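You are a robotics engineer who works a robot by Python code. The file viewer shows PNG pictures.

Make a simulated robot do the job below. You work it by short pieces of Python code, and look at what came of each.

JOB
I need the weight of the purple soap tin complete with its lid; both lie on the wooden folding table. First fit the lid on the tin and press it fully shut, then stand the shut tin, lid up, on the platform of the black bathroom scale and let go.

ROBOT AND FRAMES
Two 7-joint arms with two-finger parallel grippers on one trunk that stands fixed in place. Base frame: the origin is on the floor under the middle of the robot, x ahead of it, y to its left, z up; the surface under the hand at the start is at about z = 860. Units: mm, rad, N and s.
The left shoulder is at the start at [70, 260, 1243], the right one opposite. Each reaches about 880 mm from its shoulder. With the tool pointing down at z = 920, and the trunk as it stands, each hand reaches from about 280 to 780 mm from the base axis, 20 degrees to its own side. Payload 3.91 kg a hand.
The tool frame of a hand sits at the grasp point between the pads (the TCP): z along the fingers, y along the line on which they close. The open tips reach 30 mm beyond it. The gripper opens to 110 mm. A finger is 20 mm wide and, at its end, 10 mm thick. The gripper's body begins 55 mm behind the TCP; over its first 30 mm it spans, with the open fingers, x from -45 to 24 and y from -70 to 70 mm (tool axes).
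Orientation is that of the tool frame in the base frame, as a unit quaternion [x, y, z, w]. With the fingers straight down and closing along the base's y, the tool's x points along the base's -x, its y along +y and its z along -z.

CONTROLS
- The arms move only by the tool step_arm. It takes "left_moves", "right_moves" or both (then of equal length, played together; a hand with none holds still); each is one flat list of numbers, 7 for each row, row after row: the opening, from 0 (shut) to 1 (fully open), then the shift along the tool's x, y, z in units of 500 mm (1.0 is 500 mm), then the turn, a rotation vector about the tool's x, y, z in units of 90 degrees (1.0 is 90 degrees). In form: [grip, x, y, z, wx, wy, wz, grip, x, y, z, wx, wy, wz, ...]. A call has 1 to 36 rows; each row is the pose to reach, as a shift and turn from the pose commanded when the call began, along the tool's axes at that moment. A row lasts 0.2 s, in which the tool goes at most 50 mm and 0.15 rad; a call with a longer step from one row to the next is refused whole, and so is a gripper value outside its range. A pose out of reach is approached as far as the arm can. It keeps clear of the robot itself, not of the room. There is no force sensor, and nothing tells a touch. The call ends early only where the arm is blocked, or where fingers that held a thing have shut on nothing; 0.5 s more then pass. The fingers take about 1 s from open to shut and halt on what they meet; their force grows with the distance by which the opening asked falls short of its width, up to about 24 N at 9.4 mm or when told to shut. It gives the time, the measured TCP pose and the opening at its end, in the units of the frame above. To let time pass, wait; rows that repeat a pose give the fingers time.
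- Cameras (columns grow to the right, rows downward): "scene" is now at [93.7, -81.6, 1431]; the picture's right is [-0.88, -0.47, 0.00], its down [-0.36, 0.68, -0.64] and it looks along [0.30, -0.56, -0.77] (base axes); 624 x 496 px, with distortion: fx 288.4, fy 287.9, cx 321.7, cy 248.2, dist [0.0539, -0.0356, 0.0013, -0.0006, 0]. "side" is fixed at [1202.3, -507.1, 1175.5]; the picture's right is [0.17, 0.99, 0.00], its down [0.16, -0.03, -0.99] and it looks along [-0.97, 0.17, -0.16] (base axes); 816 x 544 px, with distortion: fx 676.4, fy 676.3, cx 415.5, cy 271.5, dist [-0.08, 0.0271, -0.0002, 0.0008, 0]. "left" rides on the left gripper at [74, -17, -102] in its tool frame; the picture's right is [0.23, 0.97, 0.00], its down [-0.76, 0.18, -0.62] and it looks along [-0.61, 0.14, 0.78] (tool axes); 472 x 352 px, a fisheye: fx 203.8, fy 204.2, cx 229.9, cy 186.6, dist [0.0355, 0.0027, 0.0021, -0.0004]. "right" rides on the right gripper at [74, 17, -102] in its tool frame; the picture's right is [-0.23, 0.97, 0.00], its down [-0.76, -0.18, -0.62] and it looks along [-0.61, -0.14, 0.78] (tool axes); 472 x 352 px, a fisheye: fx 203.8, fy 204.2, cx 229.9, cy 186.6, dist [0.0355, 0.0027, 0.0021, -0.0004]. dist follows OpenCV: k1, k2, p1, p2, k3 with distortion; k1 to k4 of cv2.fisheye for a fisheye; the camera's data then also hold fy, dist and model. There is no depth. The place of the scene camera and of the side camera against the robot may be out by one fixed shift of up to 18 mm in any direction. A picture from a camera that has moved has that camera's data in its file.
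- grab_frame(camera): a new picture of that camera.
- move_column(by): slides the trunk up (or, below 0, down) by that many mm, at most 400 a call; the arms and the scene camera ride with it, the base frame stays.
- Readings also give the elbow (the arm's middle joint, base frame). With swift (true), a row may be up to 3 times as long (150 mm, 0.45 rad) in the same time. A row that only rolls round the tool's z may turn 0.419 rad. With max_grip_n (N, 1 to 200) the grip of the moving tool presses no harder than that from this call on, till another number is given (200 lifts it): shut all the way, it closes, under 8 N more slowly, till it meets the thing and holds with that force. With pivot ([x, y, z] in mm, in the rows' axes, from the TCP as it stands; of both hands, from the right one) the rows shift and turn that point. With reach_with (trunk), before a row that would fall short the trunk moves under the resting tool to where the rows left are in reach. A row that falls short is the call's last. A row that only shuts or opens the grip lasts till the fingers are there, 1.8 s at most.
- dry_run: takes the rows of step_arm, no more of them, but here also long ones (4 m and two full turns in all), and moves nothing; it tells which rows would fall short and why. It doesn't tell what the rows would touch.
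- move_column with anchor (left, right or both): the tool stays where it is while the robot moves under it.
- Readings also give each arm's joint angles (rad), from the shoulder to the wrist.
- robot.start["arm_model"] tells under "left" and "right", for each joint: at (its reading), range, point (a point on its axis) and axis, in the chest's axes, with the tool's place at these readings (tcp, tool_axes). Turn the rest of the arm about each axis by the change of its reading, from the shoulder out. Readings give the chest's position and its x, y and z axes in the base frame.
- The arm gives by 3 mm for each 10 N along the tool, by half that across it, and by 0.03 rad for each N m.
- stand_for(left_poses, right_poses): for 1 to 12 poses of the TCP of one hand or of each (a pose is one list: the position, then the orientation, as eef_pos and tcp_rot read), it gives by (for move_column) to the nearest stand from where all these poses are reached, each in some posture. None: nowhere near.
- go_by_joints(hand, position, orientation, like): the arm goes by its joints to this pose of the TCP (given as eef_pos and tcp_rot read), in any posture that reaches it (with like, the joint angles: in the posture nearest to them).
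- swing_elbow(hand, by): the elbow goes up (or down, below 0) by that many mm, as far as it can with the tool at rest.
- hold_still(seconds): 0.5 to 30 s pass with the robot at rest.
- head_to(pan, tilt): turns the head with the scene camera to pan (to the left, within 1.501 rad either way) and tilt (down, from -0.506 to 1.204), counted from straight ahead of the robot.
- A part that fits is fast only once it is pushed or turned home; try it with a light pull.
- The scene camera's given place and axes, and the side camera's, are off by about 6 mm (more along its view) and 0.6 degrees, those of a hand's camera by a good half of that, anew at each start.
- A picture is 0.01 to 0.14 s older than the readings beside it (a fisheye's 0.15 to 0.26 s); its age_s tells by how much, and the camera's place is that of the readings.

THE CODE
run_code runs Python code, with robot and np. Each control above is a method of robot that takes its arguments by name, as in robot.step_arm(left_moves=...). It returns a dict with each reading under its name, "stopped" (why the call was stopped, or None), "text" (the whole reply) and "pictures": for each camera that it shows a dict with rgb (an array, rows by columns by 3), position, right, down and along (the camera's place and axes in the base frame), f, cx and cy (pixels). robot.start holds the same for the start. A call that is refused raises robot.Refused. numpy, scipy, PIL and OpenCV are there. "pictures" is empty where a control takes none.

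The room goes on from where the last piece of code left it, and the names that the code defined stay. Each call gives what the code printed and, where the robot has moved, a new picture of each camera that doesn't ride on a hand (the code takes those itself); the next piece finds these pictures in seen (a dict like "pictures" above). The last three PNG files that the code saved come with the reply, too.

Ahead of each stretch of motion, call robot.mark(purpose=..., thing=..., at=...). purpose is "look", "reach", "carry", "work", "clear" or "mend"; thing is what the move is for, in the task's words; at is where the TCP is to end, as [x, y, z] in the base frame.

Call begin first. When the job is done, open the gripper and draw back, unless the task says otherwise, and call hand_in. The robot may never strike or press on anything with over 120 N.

Request:
begin()

```text
The code runs in /workdir/runs/start0.
time: 0.0
left_eef_pos: [523.7, -67.0, 1123.4]
left_tcp_rot: [0.001, 1.0, 0.0, 0.001]
left_finger_gap: 110.0
left_joint angles: [2.243, -0.278, -2.215, 1.344, -0.853, 0.803, -3.007]
left_elbow: [359.7, 129.3, 1451.5]
right_eef_pos: [377.8, -472.9, 1175.5]
right_tcp_rot: [0.0, 1.0, 0.001, -0.001]
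right_finger_gap: 110.1
right_joint angles: [-0.199, 2.231, 0.314, 2.091, -1.264, 0.579, 2.358]
right_elbow: [145.4, -552.7, 1474.9]
trunk travel left (down, up): [-753.0, 187.0]
chest position: [-0.2, -1.7, 1243.9]
chest axes: [[1.0, -0.0002, -0.0001], [0.0002, 1.0, 0.0003], [0.0001, -0.0003, 1.0]]
head pan, tilt: [-1.079, 0.876]
at 0 s; pictures: scene, side
```

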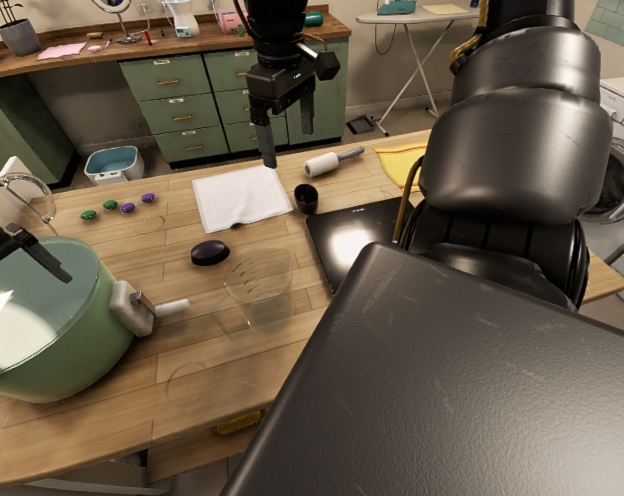

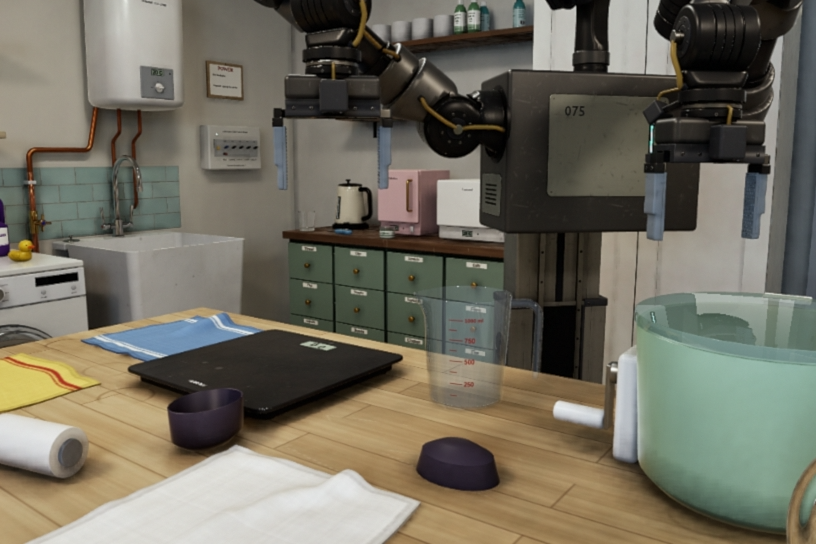

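```python
import cv2, os, json
from PIL import Image
print(robot.start.keys())
print(robot.start['text'] if 'text' in robot.start else '')
print(robot.start['arm_model'])
pics={}
for c in ['scene','side','left','right']:
    r=robot.grab_frame(camera=c)
    p=r['pictures'][c]
    pics[c]=p
    print(c,{k:v for k,v in p.items() if k!='rgb'})
def save(p,name,box=None,s=2):
    im=Image.fromarray(p['rgb'] if isinstance(p,dict) else p)
    if box: im=im.crop(box)
    im=im.resize((int(im.width*s),int(im.height*s)),Image.BICUBIC)
    im.save(name)
save(pics['left'],'l.png');save(pics['right'],'r.png');save(pics['scene'],'s.png',(150,130,450,360),4)
```

```text
dict_keys(['stopped', 'text', 'time', 'left_eef_pos', 'left_tcp_rot', 'left_finger_gap', 'left_joint angles', 'left_elbow', 'right_eef_pos', 'right_tcp_rot', 'right_finger_gap', 'right_joint angles', 'right_elbow', 'trunk travel left (down, up)', 'chest position', 'chest axes', 'head pan, tilt', 'pictures', 'arm_model'])
time: 0.0
left_eef_pos: [523.7, -67.0, 1123.4]
left_tcp_rot: [0.001, 1.0, 0.0, 0.001]
left_finger_gap: 110.0
left_joint angles: [2.243, -0.278, -2.215, 1.344, -0.853, 0.803, -3.007]
left_elbow: [359.7, 129.3, 1451.5]
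right_eef_pos: [377.8, -472.9, 1175.5]
right_tcp_rot: [0.0, 1.0, 0.001, -0.001]
right_finger_gap: 110.1
right_joint angles: [-0.199, 2.231, 0.314, 2.091, -1.264, 0.579, 2.358]
right_elbow: [145.4, -552.7, 1474.9]
trunk travel left (down, up): [-753.0, 187.0]
chest position: [-0.2, -1.7, 1243.9]
chest axes: [[1.0, -0.0002, -0.0001], [0.0002, 1.0, 0.0003], [0.0001, -0.0003, 1.0]]
head pan, tilt: [-1.079, 0.876]
{'left': {'at': [2.24292, -0.27786, -2.21552, 1.3439, -0.85329, 0.80268, -3.00668], 'range': [[-1.15192, 2.96706], [-0.40143, 2.56563], [-2.56563, 2.56563], [0.03491, 2.51327], [-1.46608, 1.46608], [-2.00713, 2.00713], [-3.00197, 3.00197]], 'point': [[69.8, 188.1, 0.0], [69.8, 260.5, 0.0], [155.2, 229.4, 68.0], [360.8, 132.9, 207.9], [467.3, -58.2, 124.3], [522.6, -65.7, 70.5], [522.6, -65.7, 15.5]], 'axis': [[0.0, -1.0, 0.0003], [-0.6228, 0.0002, 0.7824], [-0.7524, 0.2741, -0.599], [0.6267, 0.5778, -0.5228], [-0.6875, 0.0941, -0.7201], [0.1357, 0.9907, -0.0001], [-0.0012, 0.0002, 1.0]], 'slides': [False, False, False, False, False, False, False], 'tcp': [522.8, -65.8, -119.5], 'tool_axes': [[-1.0, 0.0011, -0.0012], [0.0011, 1.0, -0.0002], [0.0012, -0.0002, -1.0]]}, 'right': {'at': [-0.19862, 2.23018, 0.31468, 2.09143, -1.26309, 0.57875, 2.35777], 'range': [[-1.15192, 2.96706], [-0.40143, 2.56563], [-2.56563, 2.56563], [0.03491, 2.51327], [-1.46608, 1.46608], [-2.00713, 2.00713], [-3.00197, 3.00197]], 'point': [[69.8, -187.5, 0.1], [69.8, -259.8, 0.2], [83.5, -349.5, 68.4], [145.9, -552.9, 229.1], [347.8, -441.9, 187.3], [377.8, -471.8, 122.4], [377.8, -471.8, 67.4]], 'axis': [[0.0, -1.0, 0.0003], [-0.9804, 0.0001, 0.1972], [0.1208, -0.7902, 0.6009], [-0.1552, 0.5828, 0.7976], [0.5926, -0.5911, 0.5472], [0.7063, 0.7079, -0.0001], [0.0001, -0.0002, -1.0]], 'slides':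 [False, False, False, False, False, False, False], 'tcp': [377.8, -471.9, -67.6], 'tool_axes': [[-1.0, 0.0003, -0.0001], [0.0003, 1.0, -0.0002], [0.0001, -0.0002, -1.0]]}}
scene {'position': array([  93.7,  -81.6, 1431. ]), 'right': array([-0.8813, -0.4726,  0.    ]), 'down': array([-0.3632,  0.6771, -0.64  ]), 'along': array([ 0.3025, -0.564 , -0.7684]), 'f': 288.4, 'cx': 321.7, 'cy': 248.2, 'fy': 287.9, 'dist': array([ 0.0539, -0.0356,  0.0013, -0.0006,  0.    ]), 'model': 'radial', 'age_s': 0.053}
side {'position': array([1202.3, -507.1, 1175.5]), 'right': array([0.1717, 0.9852, 0.    ]), 'down': array([ 0.1581, -0.0276, -0.987 ]), 'along': array([-0.9724,  0.1695, -0.1605]), 'f': 676.4, 'cx': 415.5, 'cy': 271.5, 'fy': 676.3, 'dist': array([-0.08  ,  0.0271, -0.0002,  0.0008,  0.    ]), 'model': 'radial', 'age_s': 0.024}
left {'position': array([ 450.1,  -84.5, 1225.6]), 'right': array([-2.253e-01,  9.743e-01,  2.000e-04]), 'down': array([0.7612, 0.1759, 0.6243]), 'along': array([ 0.6082,  0.1408, -0.7812]), 'f': 203.8, 'cx': 229.9, 'cy': 186.6, 'fy': 204.2, 'dist': array([ 0.0355,  0.0027,  0.0021, -0.0004]), 'model': 'fisheye', 'age_s': 0.228}
right {'position': array([ 305. , -455.8, 1277.1]), 'right': array([2.296e-01, 9.732e-01, 3.000e-04]), 'down': array([ 0.7609, -0.1798,  0.6234]), 'along': array([ 0.6068, -0.143 , -0.7819]), 'f': 203.8, 'cx': 229.9, 'cy': 186.6, 'fy': 204.2, 'dist': array([ 0.0355,  0.0027,  0.0021, -0.0004]), 'model': 'fisheye', 'age_s': 0.164}
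at 0 s; pictures: l.png, r.png, s.png
```

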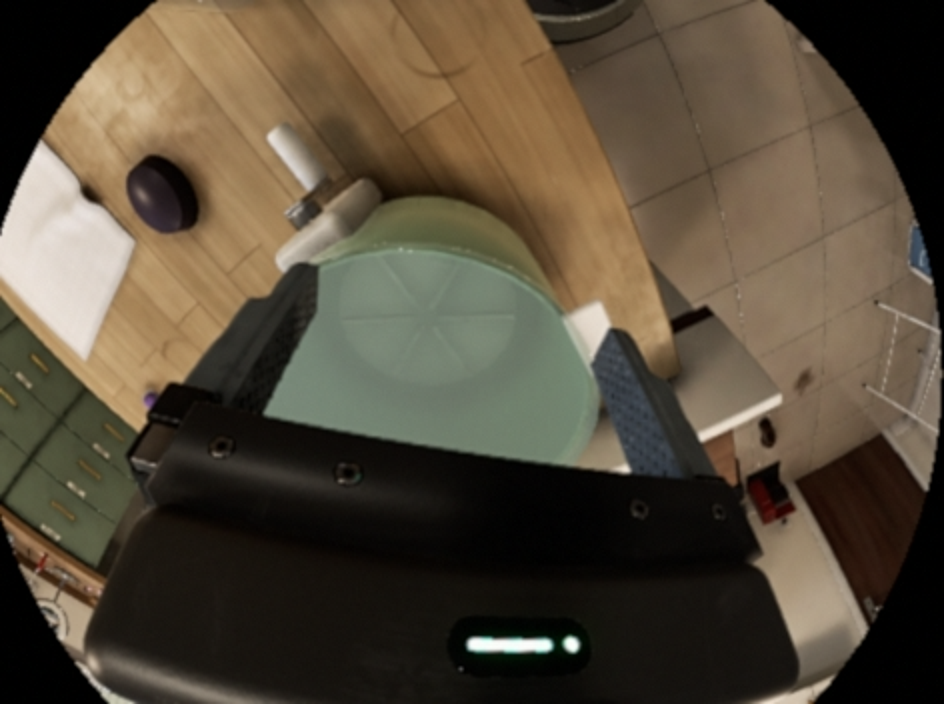

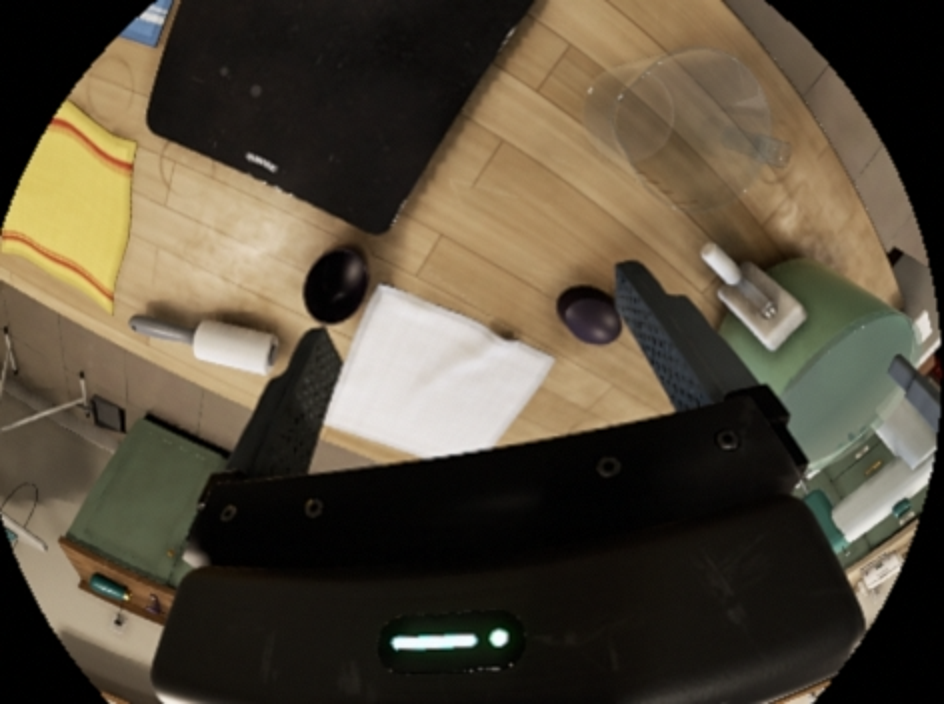

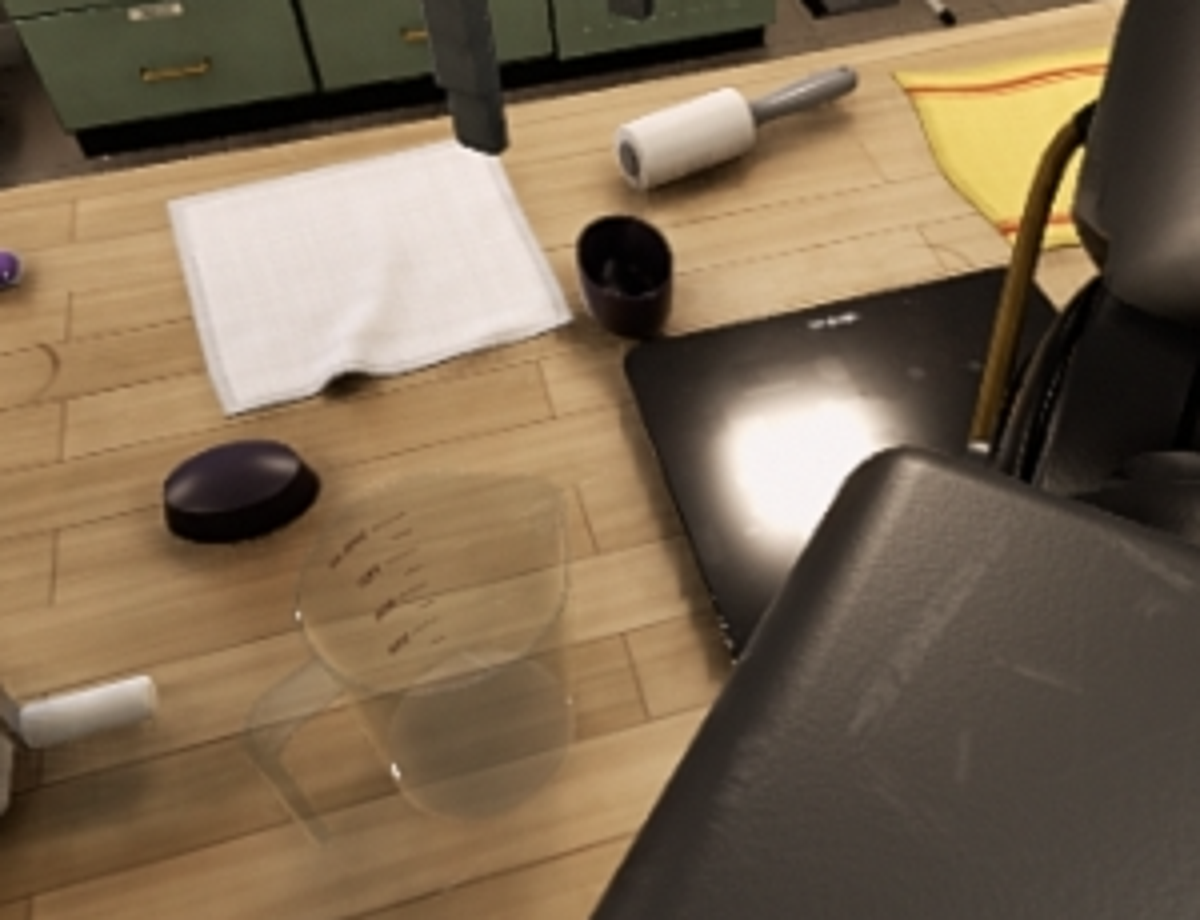

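```python
def camR(p): 
    R=np.array([p['right'],p['down'],p['along']],float)
    u,s,v=np.linalg.svd(R); return u@v
def Kof(p): return np.array([[p['f'],0,p['cx']],[0,p['fy'],p['cy']],[0,0,1.]])
def proj(p,X):
    X=np.atleast_2d(np.array(X,float)); Y=(X-p['position'])@camR(p).T
    if p['model']=='fisheye':
        uv,_=cv2.fisheye.projectPoints(Y.reshape(-1,1,3),np.zeros(3),np.zeros(3),Kof(p),np.array(p['dist'],float))
    else:
        uv,_=cv2.projectPoints(Y.reshape(-1,1,3),np.zeros(3),np.zeros(3),Kof(p),np.array(p['dist'],float))
    return uv.reshape(-1,2)
def ray(p,uv):
    uv=np.array(uv,float).reshape(-1,1,2)
    if p['model']=='fisheye': n=cv2.fisheye.undistortPoints(uv,Kof(p),np.array(p['dist'],float))
    else: n=cv2.undistortPoints(uv,Kof(p),np.array(p['dist'],float))
    n=n.reshape(-1,2); d=np.c_[n,np.ones(len(n))]@camR(p)
    return d/np.linalg.norm(d,axis=1)[:,None]
def onz(p,uv,z):
    d=ray(p,uv); t=(z-p['position'][2])/d[:,2]; return p['position']+d*t[:,None]
def tri(obs):
    A=np.zeros((3,3));b=np.zeros(3)
    for p,uv in obs:
        d=ray(p,uv)[0];M=np.eye(3)-np.outer(d,d);A+=M;b+=M@p['position']
    X=np.linalg.solve(A,b)
    return X,[np.round(proj(p,X)[0]-uv,1) for p,uv in obs]
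def crop(p,box,s,gamma=1.0):
    a=p['rgb'][box[1]:box[3],box[0]:box[2]].astype(np.float32)/255
    a=(a**gamma*255).astype(np.uint8)
    return cv2.resize(a,None,fx=s,fy=s,interpolation=cv2.INTER_CUBIC)
Image.fromarray(np.vstack([np.hstack([crop(pics['side'],(155,375,255,465),7,.55),crop(pics['side'],(407,415,507,505),7,.55)])])).save('a.png')
Image.fromarray(np.hstack([crop(pics['scene'],(282,175,332,225),14,.55),crop(pics['scene'],(185,228,235,278),14,.55)])).save('b.png')
Image.fromarray(np.hstack([crop(pics['right'],(143,117,193,167),10,.55),crop(pics['right'],(270,132,320,182),10,.55),crop(pics['left'],(56,72,106,122),10,.55)])).save('c.png')
```

```text
at 0 s; pictures: a.png, b.png, c.png
```

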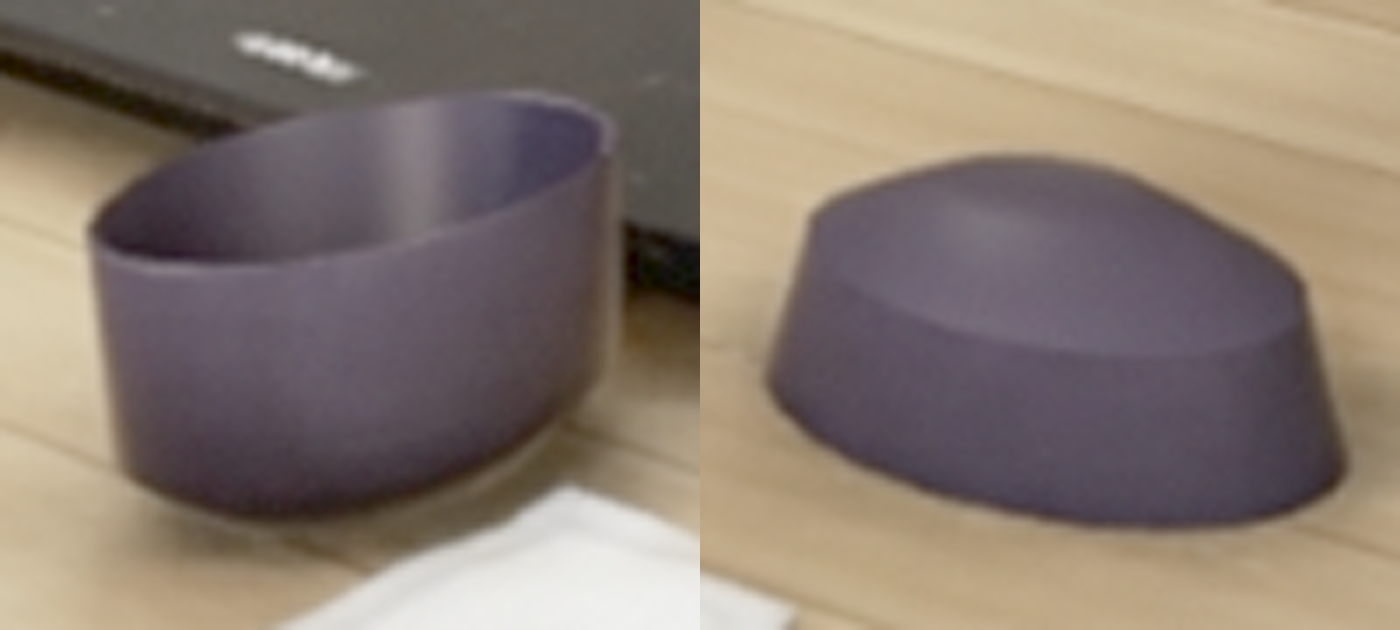

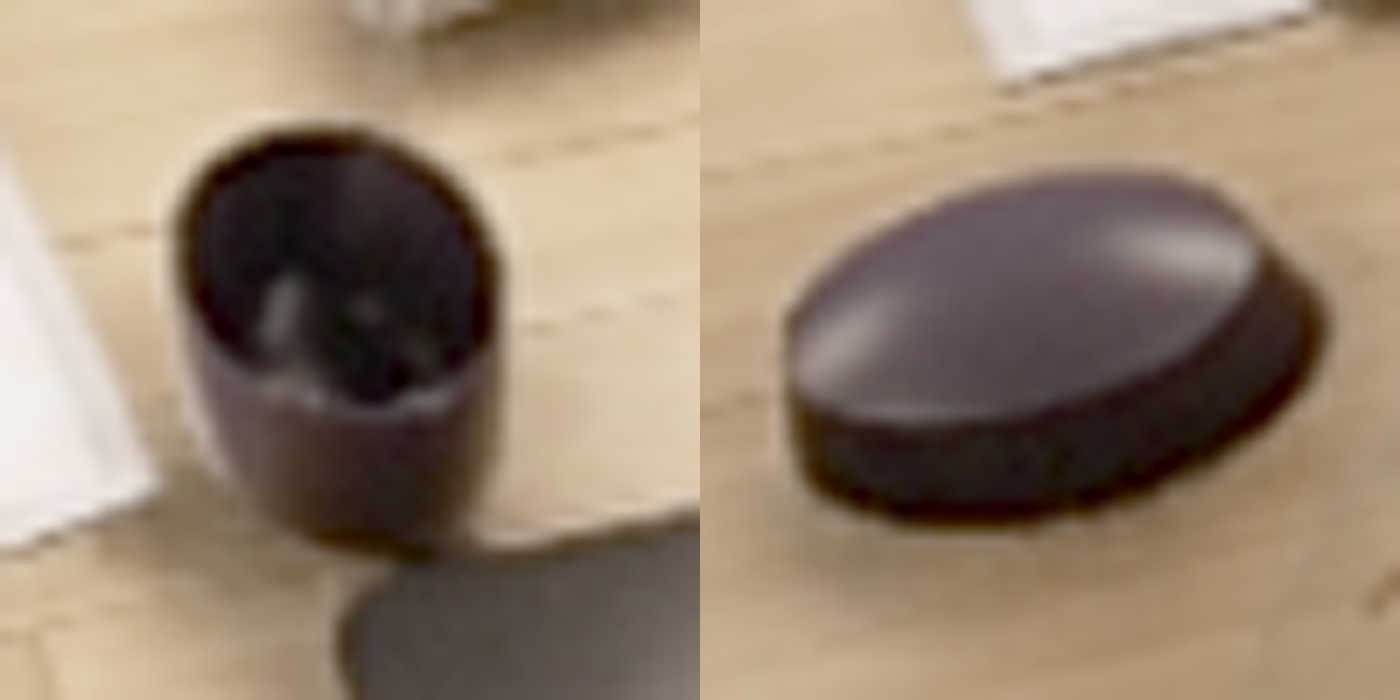

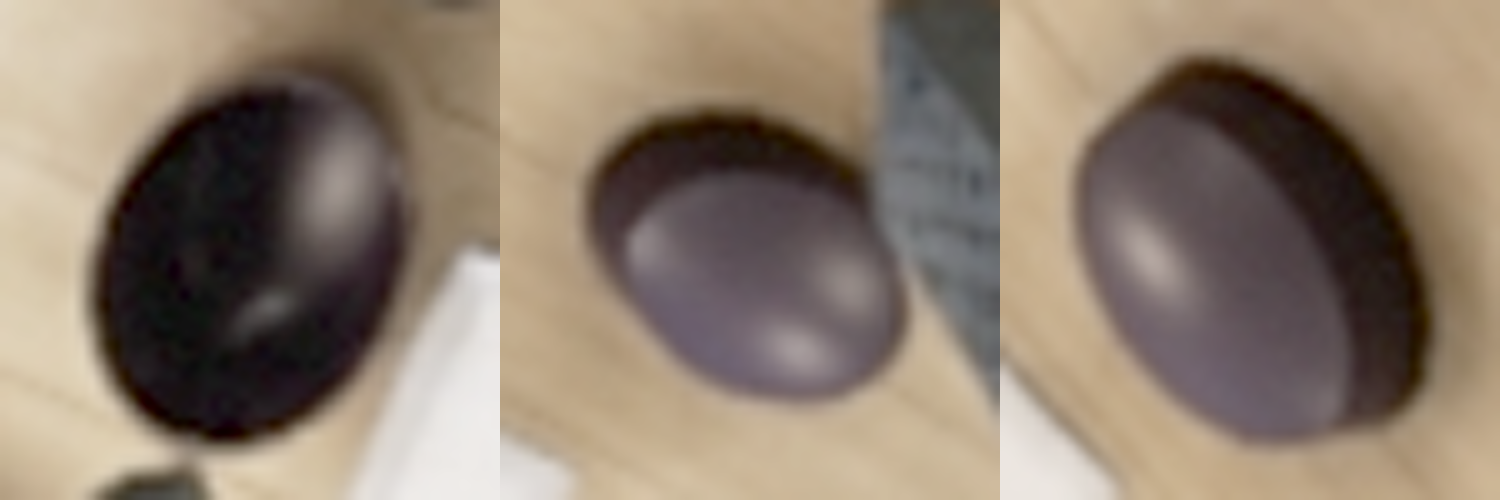

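```python
from scipy.optimize import least_squares
from scipy.spatial.transform import Rotation as Rot
def cp(pts,x0,y0,s,off=0):
    a=np.array(pts,float); return np.c_[x0+(a[:,0]-off+.5)/s-.5, y0+(a[:,1]+.5)/s-.5]
O={}
O['side','rim']=cp([(88,232),(125,182),(200,145),(300,117),(430,95),(520,88),(580,100),(617,135),(590,172),(500,215),(400,250),(300,270),(200,277),(120,265)],155,375,7)
O['scene','rim']=cp([(170,245),(200,170),(260,130),(320,120),(400,140),(460,195),(503,290),(490,365),(440,410),(370,425),(290,410),(215,360),(180,305)],282,175,14)
O['right','rim']=cp([(88,300),(110,205),(170,125),(240,80),(300,70),(360,100),(405,180),(400,290),(350,390),(280,435),(210,445),(130,410)],143,117,10)
O['side','lb']=cp([(768,385),(800,428),(900,480),(1000,510),(1100,527),(1200,528),(1300,508),(1348,470)],407,415,7,700)
O['side','lt']=cp([(810,225),(840,278),(920,318),(1020,345),(1130,358),(1230,350),(1290,325),(1305,290)],407,415,7,700)
O['scene','lb']=cp([(805,475),(870,512),(980,528),(1100,510),(1200,470),(1290,400),(1327,325)],185,228,14,700)
O['scene','lt']=cp([(790,360),(815,405),(900,425),(1000,418),(1100,395),(1200,340),(1260,265),(1235,205),(830,275)],185,228,14,700)
O['right','lb']=cp([(587,215),(605,160),(660,120),(720,110),(790,125),(850,168)],270,132,10,500)
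O['right','lt']=cp([(625,250),(650,200),(730,170),(810,182),(870,220),(905,300),(880,370),(800,403),(700,370)],270,132,10,500)
O['left','lb']=cp([(1200,57),(1270,75),(1350,140),(1405,230),(1430,330),(1415,400)],56,72,10,1000)
O['left','lt']=cp([(1110,122),(1170,105),(1240,145),(1305,225),(1345,320),(1345,400),(1290,443),(1078,200)],56,72,10,1000)
def ell(cx,cy,z,a,b,th,n=240):
    t=np.linspace(0,2*np.pi,n+1); c,s=np.cos(th),np.sin(th)
    x=a*np.cos(t);y=b*np.sin(t)
    return np.c_[cx+c*x-s*y,cy+s*x+c*y,np.full(n+1,z)]
def dcurve(uv,C):
    A=C[:-1];B=C[1:];D=B-A
    P=uv[:,None,:]-A[None]
    t=np.clip((P*D).sum(2)/((D*D).sum(1)+1e-12),0,1)
    E=P-t[...,None]*D
    d=np.linalg.norm(E,axis=2);i=d.argmin(1);k=np.arange(len(uv))
    sg=np.sign(D[i,0]*E[k,i,1]-D[i,1]*E[k,i,0])
    return d[k,i]*sg
def adj(p,v):
    q=dict(p);R=Rot.from_rotvec(v[3:]).as_matrix()
    q['position']=p['position']+v[:3]
    for k in ['right','down','along']: q[k]=R@p[k]
    return q
for k,v in O.items():
    print(k, onz(pics[k[0]],v,{'rim':900,'lb':860,'lt':882}[k[1]]).mean(0))
# cloth corners
F={'c1':{'scene':(292.2,209.3),'side':(237,445.5),'right':(190,142)},
   'c2':{'scene':(206.2,233.2),'side':(420,502),'right':(277,179),'left':(67.3,120.5)}}
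for k,v in F.items(): print(k,tri([(pics[c],np.array(u)) for c,u in v.items()]))
Image.fromarray(crop(pics['side'],(100,300,500,544),3,.8)).save('a.png')
Image.fromarray(crop(pics['right'],(40,0,400,240),4,.7)).save('b.png')
Image.fromarray(crop(pics['left'],(0,30,200,220),5,.8)).save('c.png')
```

```text
('side', 'rim') [ 419.25758587 -620.90996679  900.        ]
('scene', 'rim') [ 439.10015544 -626.12615557  900.        ]
('right', 'rim') [ 452.49265929 -624.38075005  900.        ]
('side', 'lb') [ 592.1490106  -359.37583235  860.        ]
('side', 'lt') [ 584.58932972 -355.37303038  882.        ]
('scene', 'lb') [ 539.07213162 -338.29762099  860.        ]
('scene', 'lt') [ 549.77413593 -342.56977228  882.        ]
('right', 'lb') [ 544.45285581 -368.14715951  860.        ]
('right', 'lt') [ 568.46677381 -357.40506704  882.        ]
('left', 'lb') [ 564.52212534 -342.07922502  860.        ]
('left', 'lt') [ 566.99883072 -354.23021823  882.        ]
c1 (array([ 470.47553356, -586.60962486,  863.87812137]), [array([-2.8, -1.1]), array([-3.8, -0.6]), array([-0.1, -3.9])])
c2 (array([ 627.07450318, -405.948182  ,  861.01949081]), [array([-2.3, -3. ]), array([-3.5,  1. ]), array([ 0.6, -1.5]), array([ 1.7, -2.1])])
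at 0 s; pictures: a.png, b.png, c.png
```

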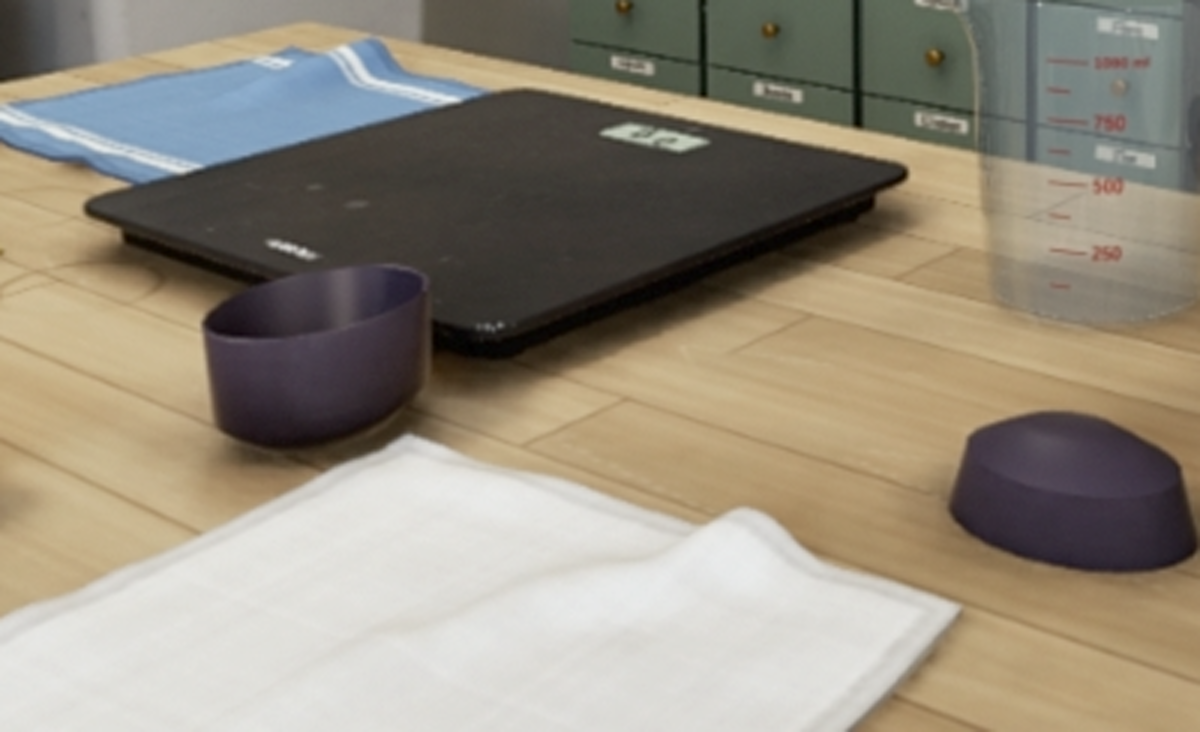

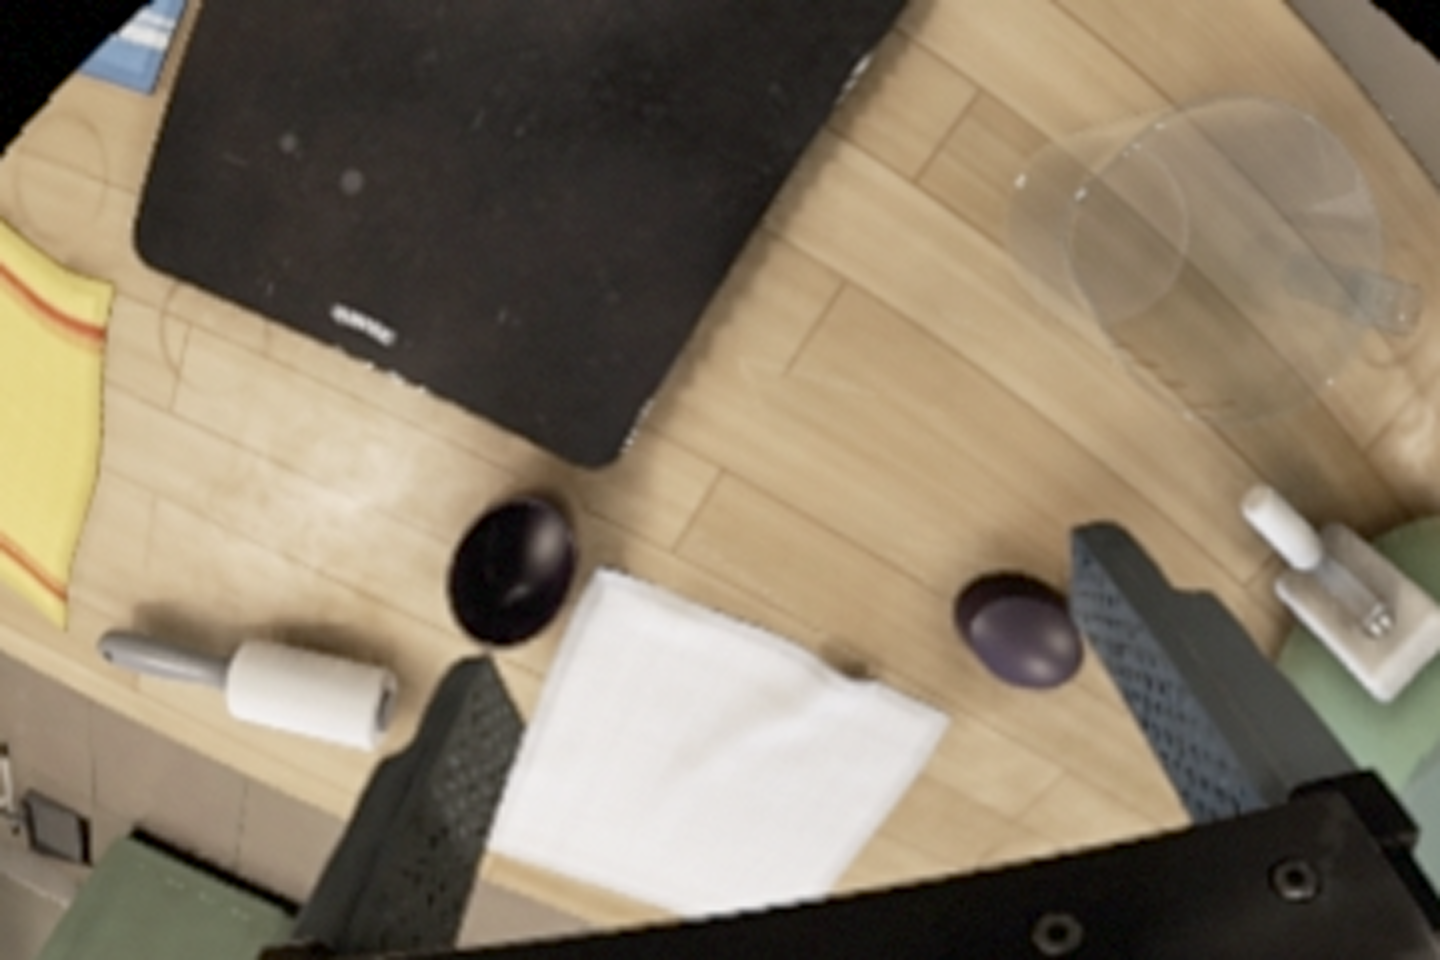

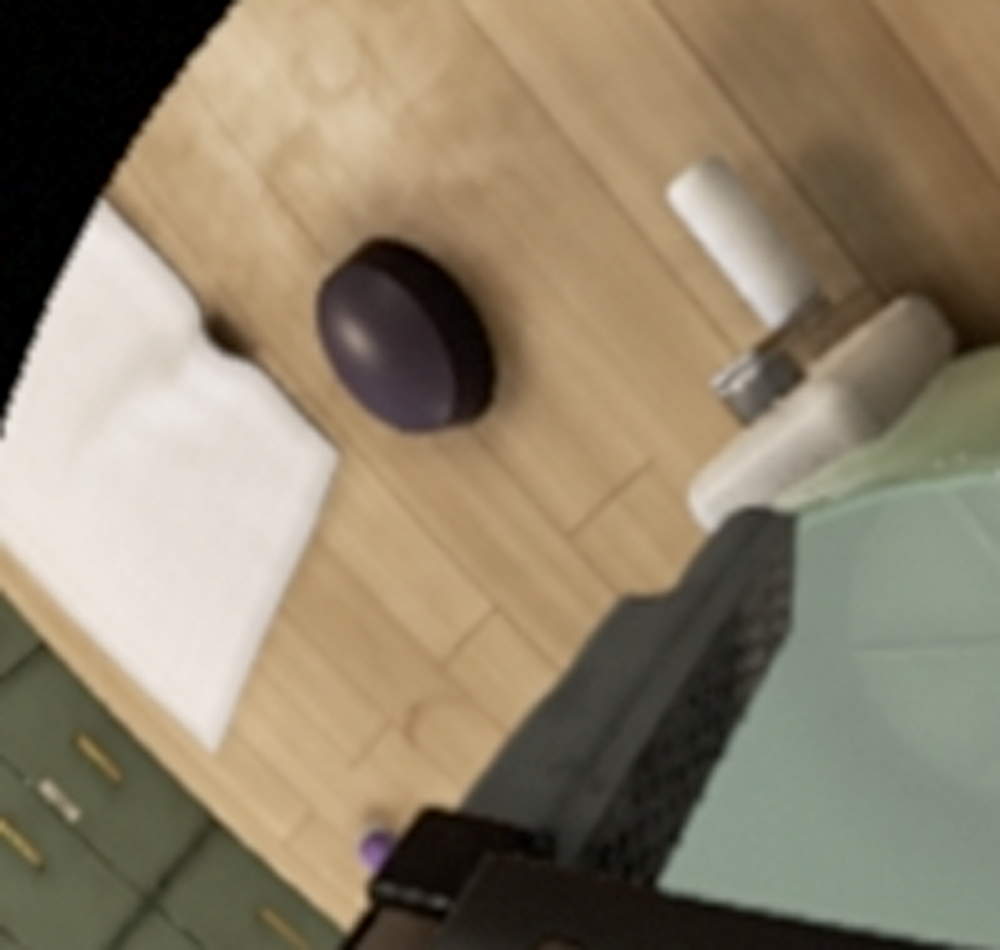

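```python
S=lambda x,y:cp([(x,y)],100,300,3)[0]
Rr=lambda x,y:cp([(x,y)],40,0,4)[0]
L=lambda x,y:cp([(x,y)],0,30,5)[0]
C=lambda x,y:cp([(x,y)],150,130,4)[0]
F={'c1':{'side':S(408,433),'right':Rr(600,568),'scene':C(572,319)},
'c2':{'side':S(964,607),'right':Rr(950,716),'scene':C(226,415),'left':L(340,458)},
'c3':{'scene':C(167,202),'left':L(214,752)},
'T1':{'side':S(626,400),'right':Rr(722,470),'scene':C(539,362)},
'T2':{'side':S(525,445),'right':Rr(672,552)},
'T3':{'side':S(810,316),'right':Rr(843,282),'scene':C(577,485)},
'T4':{'side':S(951,250),'right':Rr(979,92),'scene':C(648,718)},
'T5':{'side':S(896,277),'right':Rr(917,181),'scene':C(624,633)},
'T6':{'left':L(655,461),'scene':C(50,605)},
'T7':{'left':L(568,537),'scene':C(55,530)},
's1':{'side':S(357,204),'right':Rr(352,181),'scene':C(916,373)},
's2':{'side':S(314,187),'right':Rr(289,143)},
's3':{'side':S(291,249),'right':Rr(364,326),'scene':C(833,321)}}
cams=['scene','side','left','right']
fk=list(F)
X0=np.array([tri([(pics[c],u) for c,u in F[k].items()])[0] for k in fk])
def res(x):
    cv=x[:24].reshape(4,6);P={c:adj(pics[c],cv[i]) for i,c in enumerate(cams)}
    zt=x[24];tin=x[25:31];lid=x[31:39];X=x[39:].reshape(-1,3)
    r=[]
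    for i,c in enumerate(cams):
        sp,sr=(10,.008) if i<2 else (2.2,.004)
        r+=list(cv[i,:3]/sp)+list(cv[i,3:]/sr)
    for k,Xk in zip(fk,X):
        for c,u in F[k].items(): r+=list((proj(P[c],Xk)[0]-u)/.6)
        if k[0]=='T': r.append((Xk[2]-zt)/.2)
    E={'rim':ell(*tin),'lb':ell(lid[0],lid[1],zt,lid[2],lid[3],lid[4]),'lt':ell(lid[0],lid[1],zt+lid[7],lid[5],lid[6],lid[4])}
    for (c,k),u in O.items(): r+=list(dcurve(u,proj(P[c],E[k]))/.5)
    return np.array(r)
x0=np.r_[np.zeros(24),860,[445,-624,903,43,30,-.7],[560,-352,45,32,.8,41,28,22],X0.ravel()]
sol=least_squares(res,x0,x_scale='jac',loss='soft_l1',f_scale=2)
np.set_printoptions(precision=3,suppress=True,linewidth=150)
x=sol.x;print(x[:24].reshape(4,6));print('zt',x[24],'tin',x[25:31],'lid',x[31:39]);print(dict(zip(fk,x[39:].reshape(-1,3))));print(np.std(sol.fun),abs(sol.fun).max())
print(np.sqrt(np.diag(np.linalg.inv(sol.jac.T@sol.jac)))[:39])
P0={c:adj(pics[c],x[6*i:6*i+6]) for i,c in enumerate(cams)}
xs0=x.copy()
def overlay(p,curves,box,s,g=.6,pts=None):
    im=crop(p,box,s,g).copy()
    for Cc in curves:
        u=(proj(p,Cc)-box[:2]+.5)*s-.5
        cv2.polylines(im,[np.round(u*16).astype(np.int32)],False,(0,255,0),1,cv2.LINE_AA,4)
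    return im
def tips(pos):
    o=[]
    for sg in (-1,1):
        o.append(np.array([[-10,55*sg,-30],[10,55*sg,-30],[10,65*sg,-30],[-10,65*sg,-30],[-10,55*sg,-30]])+pos)
    return o
cur=tips(np.array(robot.start['left_eef_pos']))+tips(np.array(robot.start['right_eef_pos']))
Image.fromarray(overlay(P0['side'],cur,(250,60,800,260),3,.8)).save('a.png')
Image.fromarray(overlay(P0['scene'],cur,(0,40,360,300),4,.6)).save('b.png')
```

```text
[[ 15.814 -12.28  -10.16    0.001  -0.012   0.003]
 [  4.121  -4.284   0.813   0.007  -0.001   0.005]
 [ -0.032   0.492  -0.025   0.001   0.002   0.001]
 [ -0.776   0.221   0.425   0.001  -0.004  -0.002]]
zt 860.5140587197484 tin [ 451.918 -622.628  909.509   47.071   32.009   -0.771] lid [ 573.143 -358.906   45.597   31.188    0.806   39.011   27.624   23.374]
{'c1': array([ 478.481, -589.323,  866.065]), 'c2': array([ 631.866, -406.929,  863.365]), 'c3': array([ 823.902, -554.324,  870.151]), 'T1': array([ 445.178, -508.631,  860.558]), 'T2': array([ 482.162, -546.678,  860.512]), 'T3': array([ 362.697, -427.499,  860.571]), 'T4': array([ 277.683, -347.277,  860.452]), 'T5': array([ 316.002, -382.975,  860.528]), 'T6': array([ 617.529, -247.551,  860.512]), 'T7': array([ 658.038, -288.807,  860.518]), 's1': array([ 239.767, -634.327,  882.876]), 's2': array([ 208.61 , -658.443,  882.795]), 's3': array([ 308.344, -655.266,  883.756])}
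2.5572743190377674 26.333682115830378
[4.451 4.114 4.125 0.005 0.006 0.004 6.463 4.185 3.086 0.004 0.003 0.004 1.856 2.044 1.952 0.004 0.004 0.004 1.926 2.018 1.916 0.004 0.004 0.003
 3.583 2.156 3.246 3.305 0.549 0.448 0.02  2.417 2.126 0.539 0.691 0.02  0.427 0.534 0.517]
at 0 s; pictures: a.png, b.png
```

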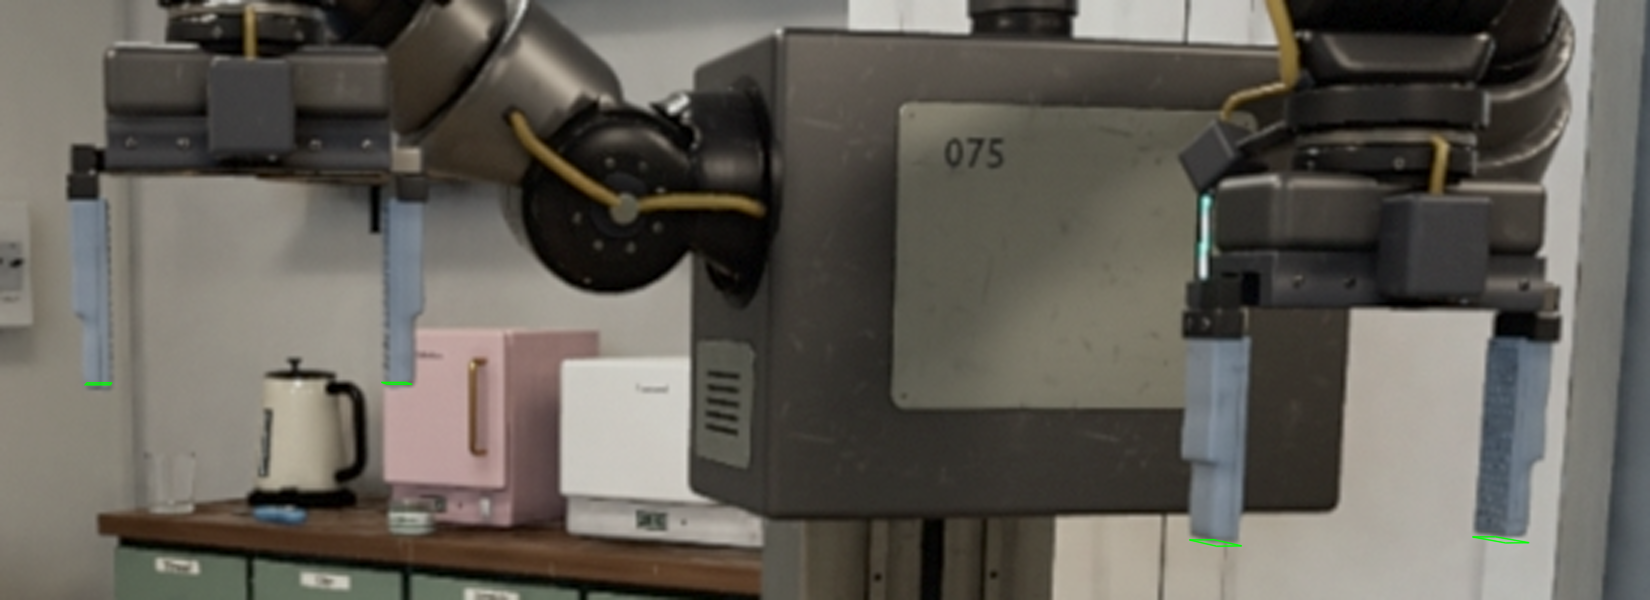

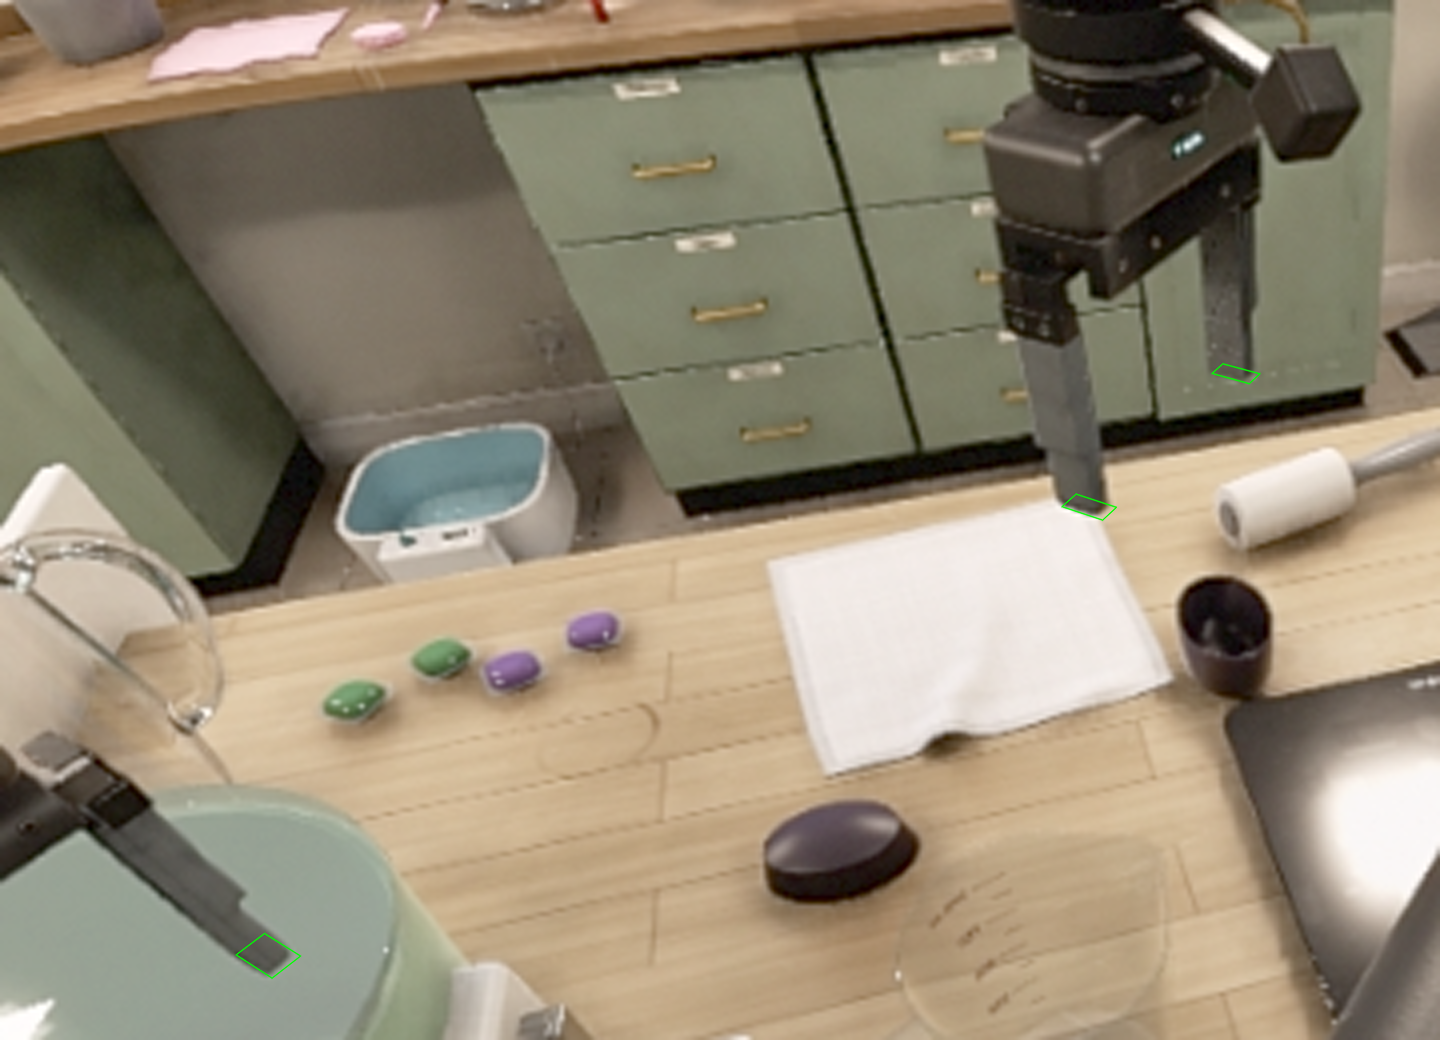

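```python
for k,Xk in zip(fk,x[39:].reshape(-1,3)):
    print(k,{c:np.round(proj(P0[c],Xk)[0]-u,1) for c,u in F[k].items()})
tin=x[25:31];lid=x[31:39];zt=x[24]
E={'rim':ell(*tin),'lb':ell(lid[0],lid[1],zt,lid[2],lid[3],lid[4]),'lt':ell(lid[0],lid[1],zt+lid[7],lid[5],lid[6],lid[4])}
for (c,k),u in O.items(): print(c,k,np.round(dcurve(u,proj(P0[c],E[k])),1))
```

```text
c1 {'side': array([-0.1, -0.1]), 'right': array([-0. , -0.2]), 'scene': array([-0.3,  0.2])}
c2 {'side': array([-0.2, -0. ]), 'right': array([0.4, 0.2]), 'scene': array([-0.1, -0. ]), 'left': array([ 0.3, -0.2])}
c3 {'scene': array([-0. , -0.1]), 'left': array([ 0.1, -0.1])}
T1 {'side': array([-0.2,  0.2]), 'right': array([0.5, 1.3]), 'scene': array([ 2.6, 13.1])}
T2 {'side': array([-0.3, -0.1]), 'right': array([ 0.7, -0.2])}
T3 {'side': array([-0.1,  0.4]), 'right': array([0.1, 1.9]), 'scene': array([ 3.7, 15.8])}
T4 {'side': array([ 2. , -0.9]), 'right': array([-1., -0.]), 'scene': array([ 0.1, -1.1])}
T5 {'side': array([-0.3,  0. ]), 'right': array([-0.3, -0.2]), 'scene': array([-0.8,  0.5])}
T6 {'left': array([-0.1, -0. ]), 'scene': array([-0.1,  0.1])}
T7 {'left': array([0.4, 0. ]), 'scene': array([ 0.2, -0.3])}
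s1 {'side': array([-0.4, -0.2]), 'right': array([ 0.2, -0.3]), 'scene': array([-0.4,  0.2])}
s2 {'side': array([-0.2, -0.1]), 'right': array([ 0.3, -0.1])}
s3 {'side': array([-0.3, -0.1]), 'right': array([ 0.2, -0.5]), 'scene': array([-0.5, -0. ])}
side rim [-0.3  0.6  0.7  0.4  0.2  0.7  0.  -0.3  0.1 -0.2  0.5  0.6  0.6  0.2]
scene rim [-0.2 -0.3 -0.1  0.2  0.3 -0.3 -0.2  0.3  0.4  0.2  0.2  0.1 -0. ]
right rim [ 0.1 -0.4 -0.9 -0.5  0.1  0.  -0.  -0.2  0.2 -0.4 -0.6  0. ]
side lb [ 0.3  0.4  0.1  0.1  0.3  0.  -0.1  0.7]
side lt [-0.1 -0.1 -0.2 -0.2 -0.  -0.2 -0.5 -0. ]
scene lb [ 0.1 -0.3  0.   0.2  0.1 -0.2 -0.2]
scene lt [-0.   0.5  0.  -0.2  0.1  0.1  0.3 -0.1 -0.2]
right lb [-0.4 -0.8 -0.6 -0.3 -0.1 -0.4]
right lt [ 0.3  0.6  0.3  0.2  0.2 -0.4 -0.1  0.2 -0.5]
left lb [ 0.  -0.1 -0.1 -0.4 -0.4  0. ]
left lt [-0.2  0.7  0.3 -0.1 -0.   0.3  0.  -0.6]
at 0 s; pictures: none, as the robot has not moved
```

```python
F['T2']['scene']=F['T1'].pop('scene'); F['T1']['scene']=C(553,416); F['T3']['scene']=C(596,552)
F['T4'].pop('side')
sol=least_squares(res,x,x_scale='jac',loss='soft_l1',f_scale=2)
x=sol.x;print(x[:24].reshape(4,6));print('zt',x[24],'tin',x[25:31],'lid',x[31:39]);print(dict(zip(fk,x[39:].reshape(-1,3))));print(np.std(sol.fun),abs(sol.fun).max())
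P0={c:adj(pics[c],x[6*i:6*i+6]) for i,c in enumerate(cams)};xs0=x.copy()
zs=x[39:].reshape(-1,3)[-3:,2].mean()
sc=onz(P0['side'],[S(70,205),S(520,86),S(925,168),S(490,338)],zs);print(sc,sc.mean(0))
print('display',onz(P0['side'],[S(655,138)],zs))
print('jug bottom',onz(P0['scene'],[C(482,737)],860),onz(P0['right'],[Rr(1098,228)],860))
print('jug top',tri([(P0['scene'],C(432,583)),(P0['right'],Rr(1228,258)),(P0['side'],np.array([465,293]))]))
print('crank end',tri([(P0['scene'],C(150,697)),(P0['right'],Rr(1258,503)),(P0['side'],np.array([555,410]))]))
print('crank base',tri([(P0['left'],L(795,305)),(P0['right'],Rr(1305,555)),(P0['side'],np.array([602,418]))]))
def Rdown(yaw):  # yaw 0: tool x = -X, tool y=+Y
    return Rot.from_euler('z',yaw)*Rot.from_quat([0,1,0,0])
cur_pos=np.array(robot.start['right_eef_pos']);cur_R=Rot.from_quat(robot.start['right_tcp_rot'])
def row(g,pos,R,p0=None,R0=None):
    p0=cur_pos if p0 is None else p0;R0=cur_R if R0 is None else R0
    return [float(g)]+list(R0.inv().apply(np.array(pos)-p0)/500)+list((R0.inv()*R).as_rotvec()/(np.pi/2))
for y1,y2 in [(.806,-.771),(.806-np.pi,-.771),(.806,np.pi-.771)]:
    rows=row(1,[573,-359,1000],Rdown(y1))+row(1,[573,-359,895],Rdown(y1))+row(1,[573,-359,980],Rdown(y1))+row(1,[452,-623,980],Rdown(y2))+row(1,[452,-623,930],Rdown(y2))+row(1,[452,-623,980],Rdown(y2))+row(1,[240,-570,950],Rdown(y2))
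    try: print(y1,y2,robot.dry_run(right_moves=rows)['text'])
    except Exception as e: print(e)
```

```text
[[ 18.08   -9.51  -10.641  -0.003  -0.009   0.   ]
 [  3.658  -0.816   0.483   0.001  -0.001   0.008]
 [ -0.105   0.484  -0.4     0.001   0.002   0.001]
 [ -0.728  -0.026   0.845   0.001  -0.002  -0.003]]
zt 859.0790507385308 tin [ 451.456 -623.115  909.235   46.959   32.158   -0.776] lid [ 573.093 -359.223   45.556   30.908    0.806   39.069   27.528   23.592]
{'c1': array([ 478.033, -589.92 ,  865.616]), 'c2': array([ 631.803, -407.182,  862.369]), 'c3': array([ 825.409, -556.422,  867.762]), 'T1': array([ 442.223, -509.219,  859.073]), 'T2': array([ 480.37 , -547.499,  859.1  ]), 'T3': array([ 359.039, -427.679,  859.047]), 'T4': array([ 277.045, -345.184,  859.078]), 'T5': array([ 315.631, -383.691,  859.092]), 'T6': array([ 617.767, -247.898,  859.077]), 'T7': array([ 658.309, -289.265,  859.083]), 's1': array([ 239.025, -635.398,  882.43 ]), 's2': array([ 207.387, -659.738,  882.275]), 's3': array([ 307.73 , -656.231,  883.485])}
0.5651252633571274 1.8079512983839112
[[ 223.886 -772.646  882.73 ]
 [  15.945 -566.391  882.73 ]
 [ 221.395 -355.474  882.73 ]
 [ 429.27  -561.576  882.73 ]] [ 222.624 -564.022  882.73 ]
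display [[ 143.066 -489.87   882.73 ]]
jug bottom [[ 349.24  -293.789  860.   ]] [[ 350.22  -295.717  860.   ]]
jug top (array([ 350.135, -297.855, 1000.936]), [array([ 2.1, -1.3]), array([2.3, 1. ]), array([0.8, 1.8])])
crank end (array([ 499.061, -223.209,  892.353]), [array([ 0.2, -0.5]), array([-0.9, -0.5]), array([ 2.3, -0.8])])
crank base (array([ 537.919, -184.256,  893.12 ]), [array([-0.8, -0.3]), array([ 0.2, -0.1]), array([1. , 0.6])])
0.806 -0.771 right hand would fall short: row 2, 3 (row 2: joint 1, 2 at its end (1 is at the shoulder); short by 75.0 mm and 0.0 rad; another posture of the arm reaches the last pose; with reach_with the robot looks for a place from which the rows are in reach)
-2.335592653589793 -0.771 right hand would fall short: row 1, 2, 3, 4 (row 1: joint 5, 7 at its end (1 is at the shoulder); short by 213.0 mm and 1.745 rad; another posture of the arm reaches the last pose; with reach_with the robot looks for a place from which the rows are in reach)
0.806 2.370592653589793 right hand would fall short: row 2, 3 (row 2: joint 1, 2 at its end (1 is at the shoulder); short by 75.0 mm and 0.0 rad; another posture of the arm reaches the last pose; with reach_with the robot looks for a place from which the rows are in reach)
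at 0 s; pictures: scene, side
```

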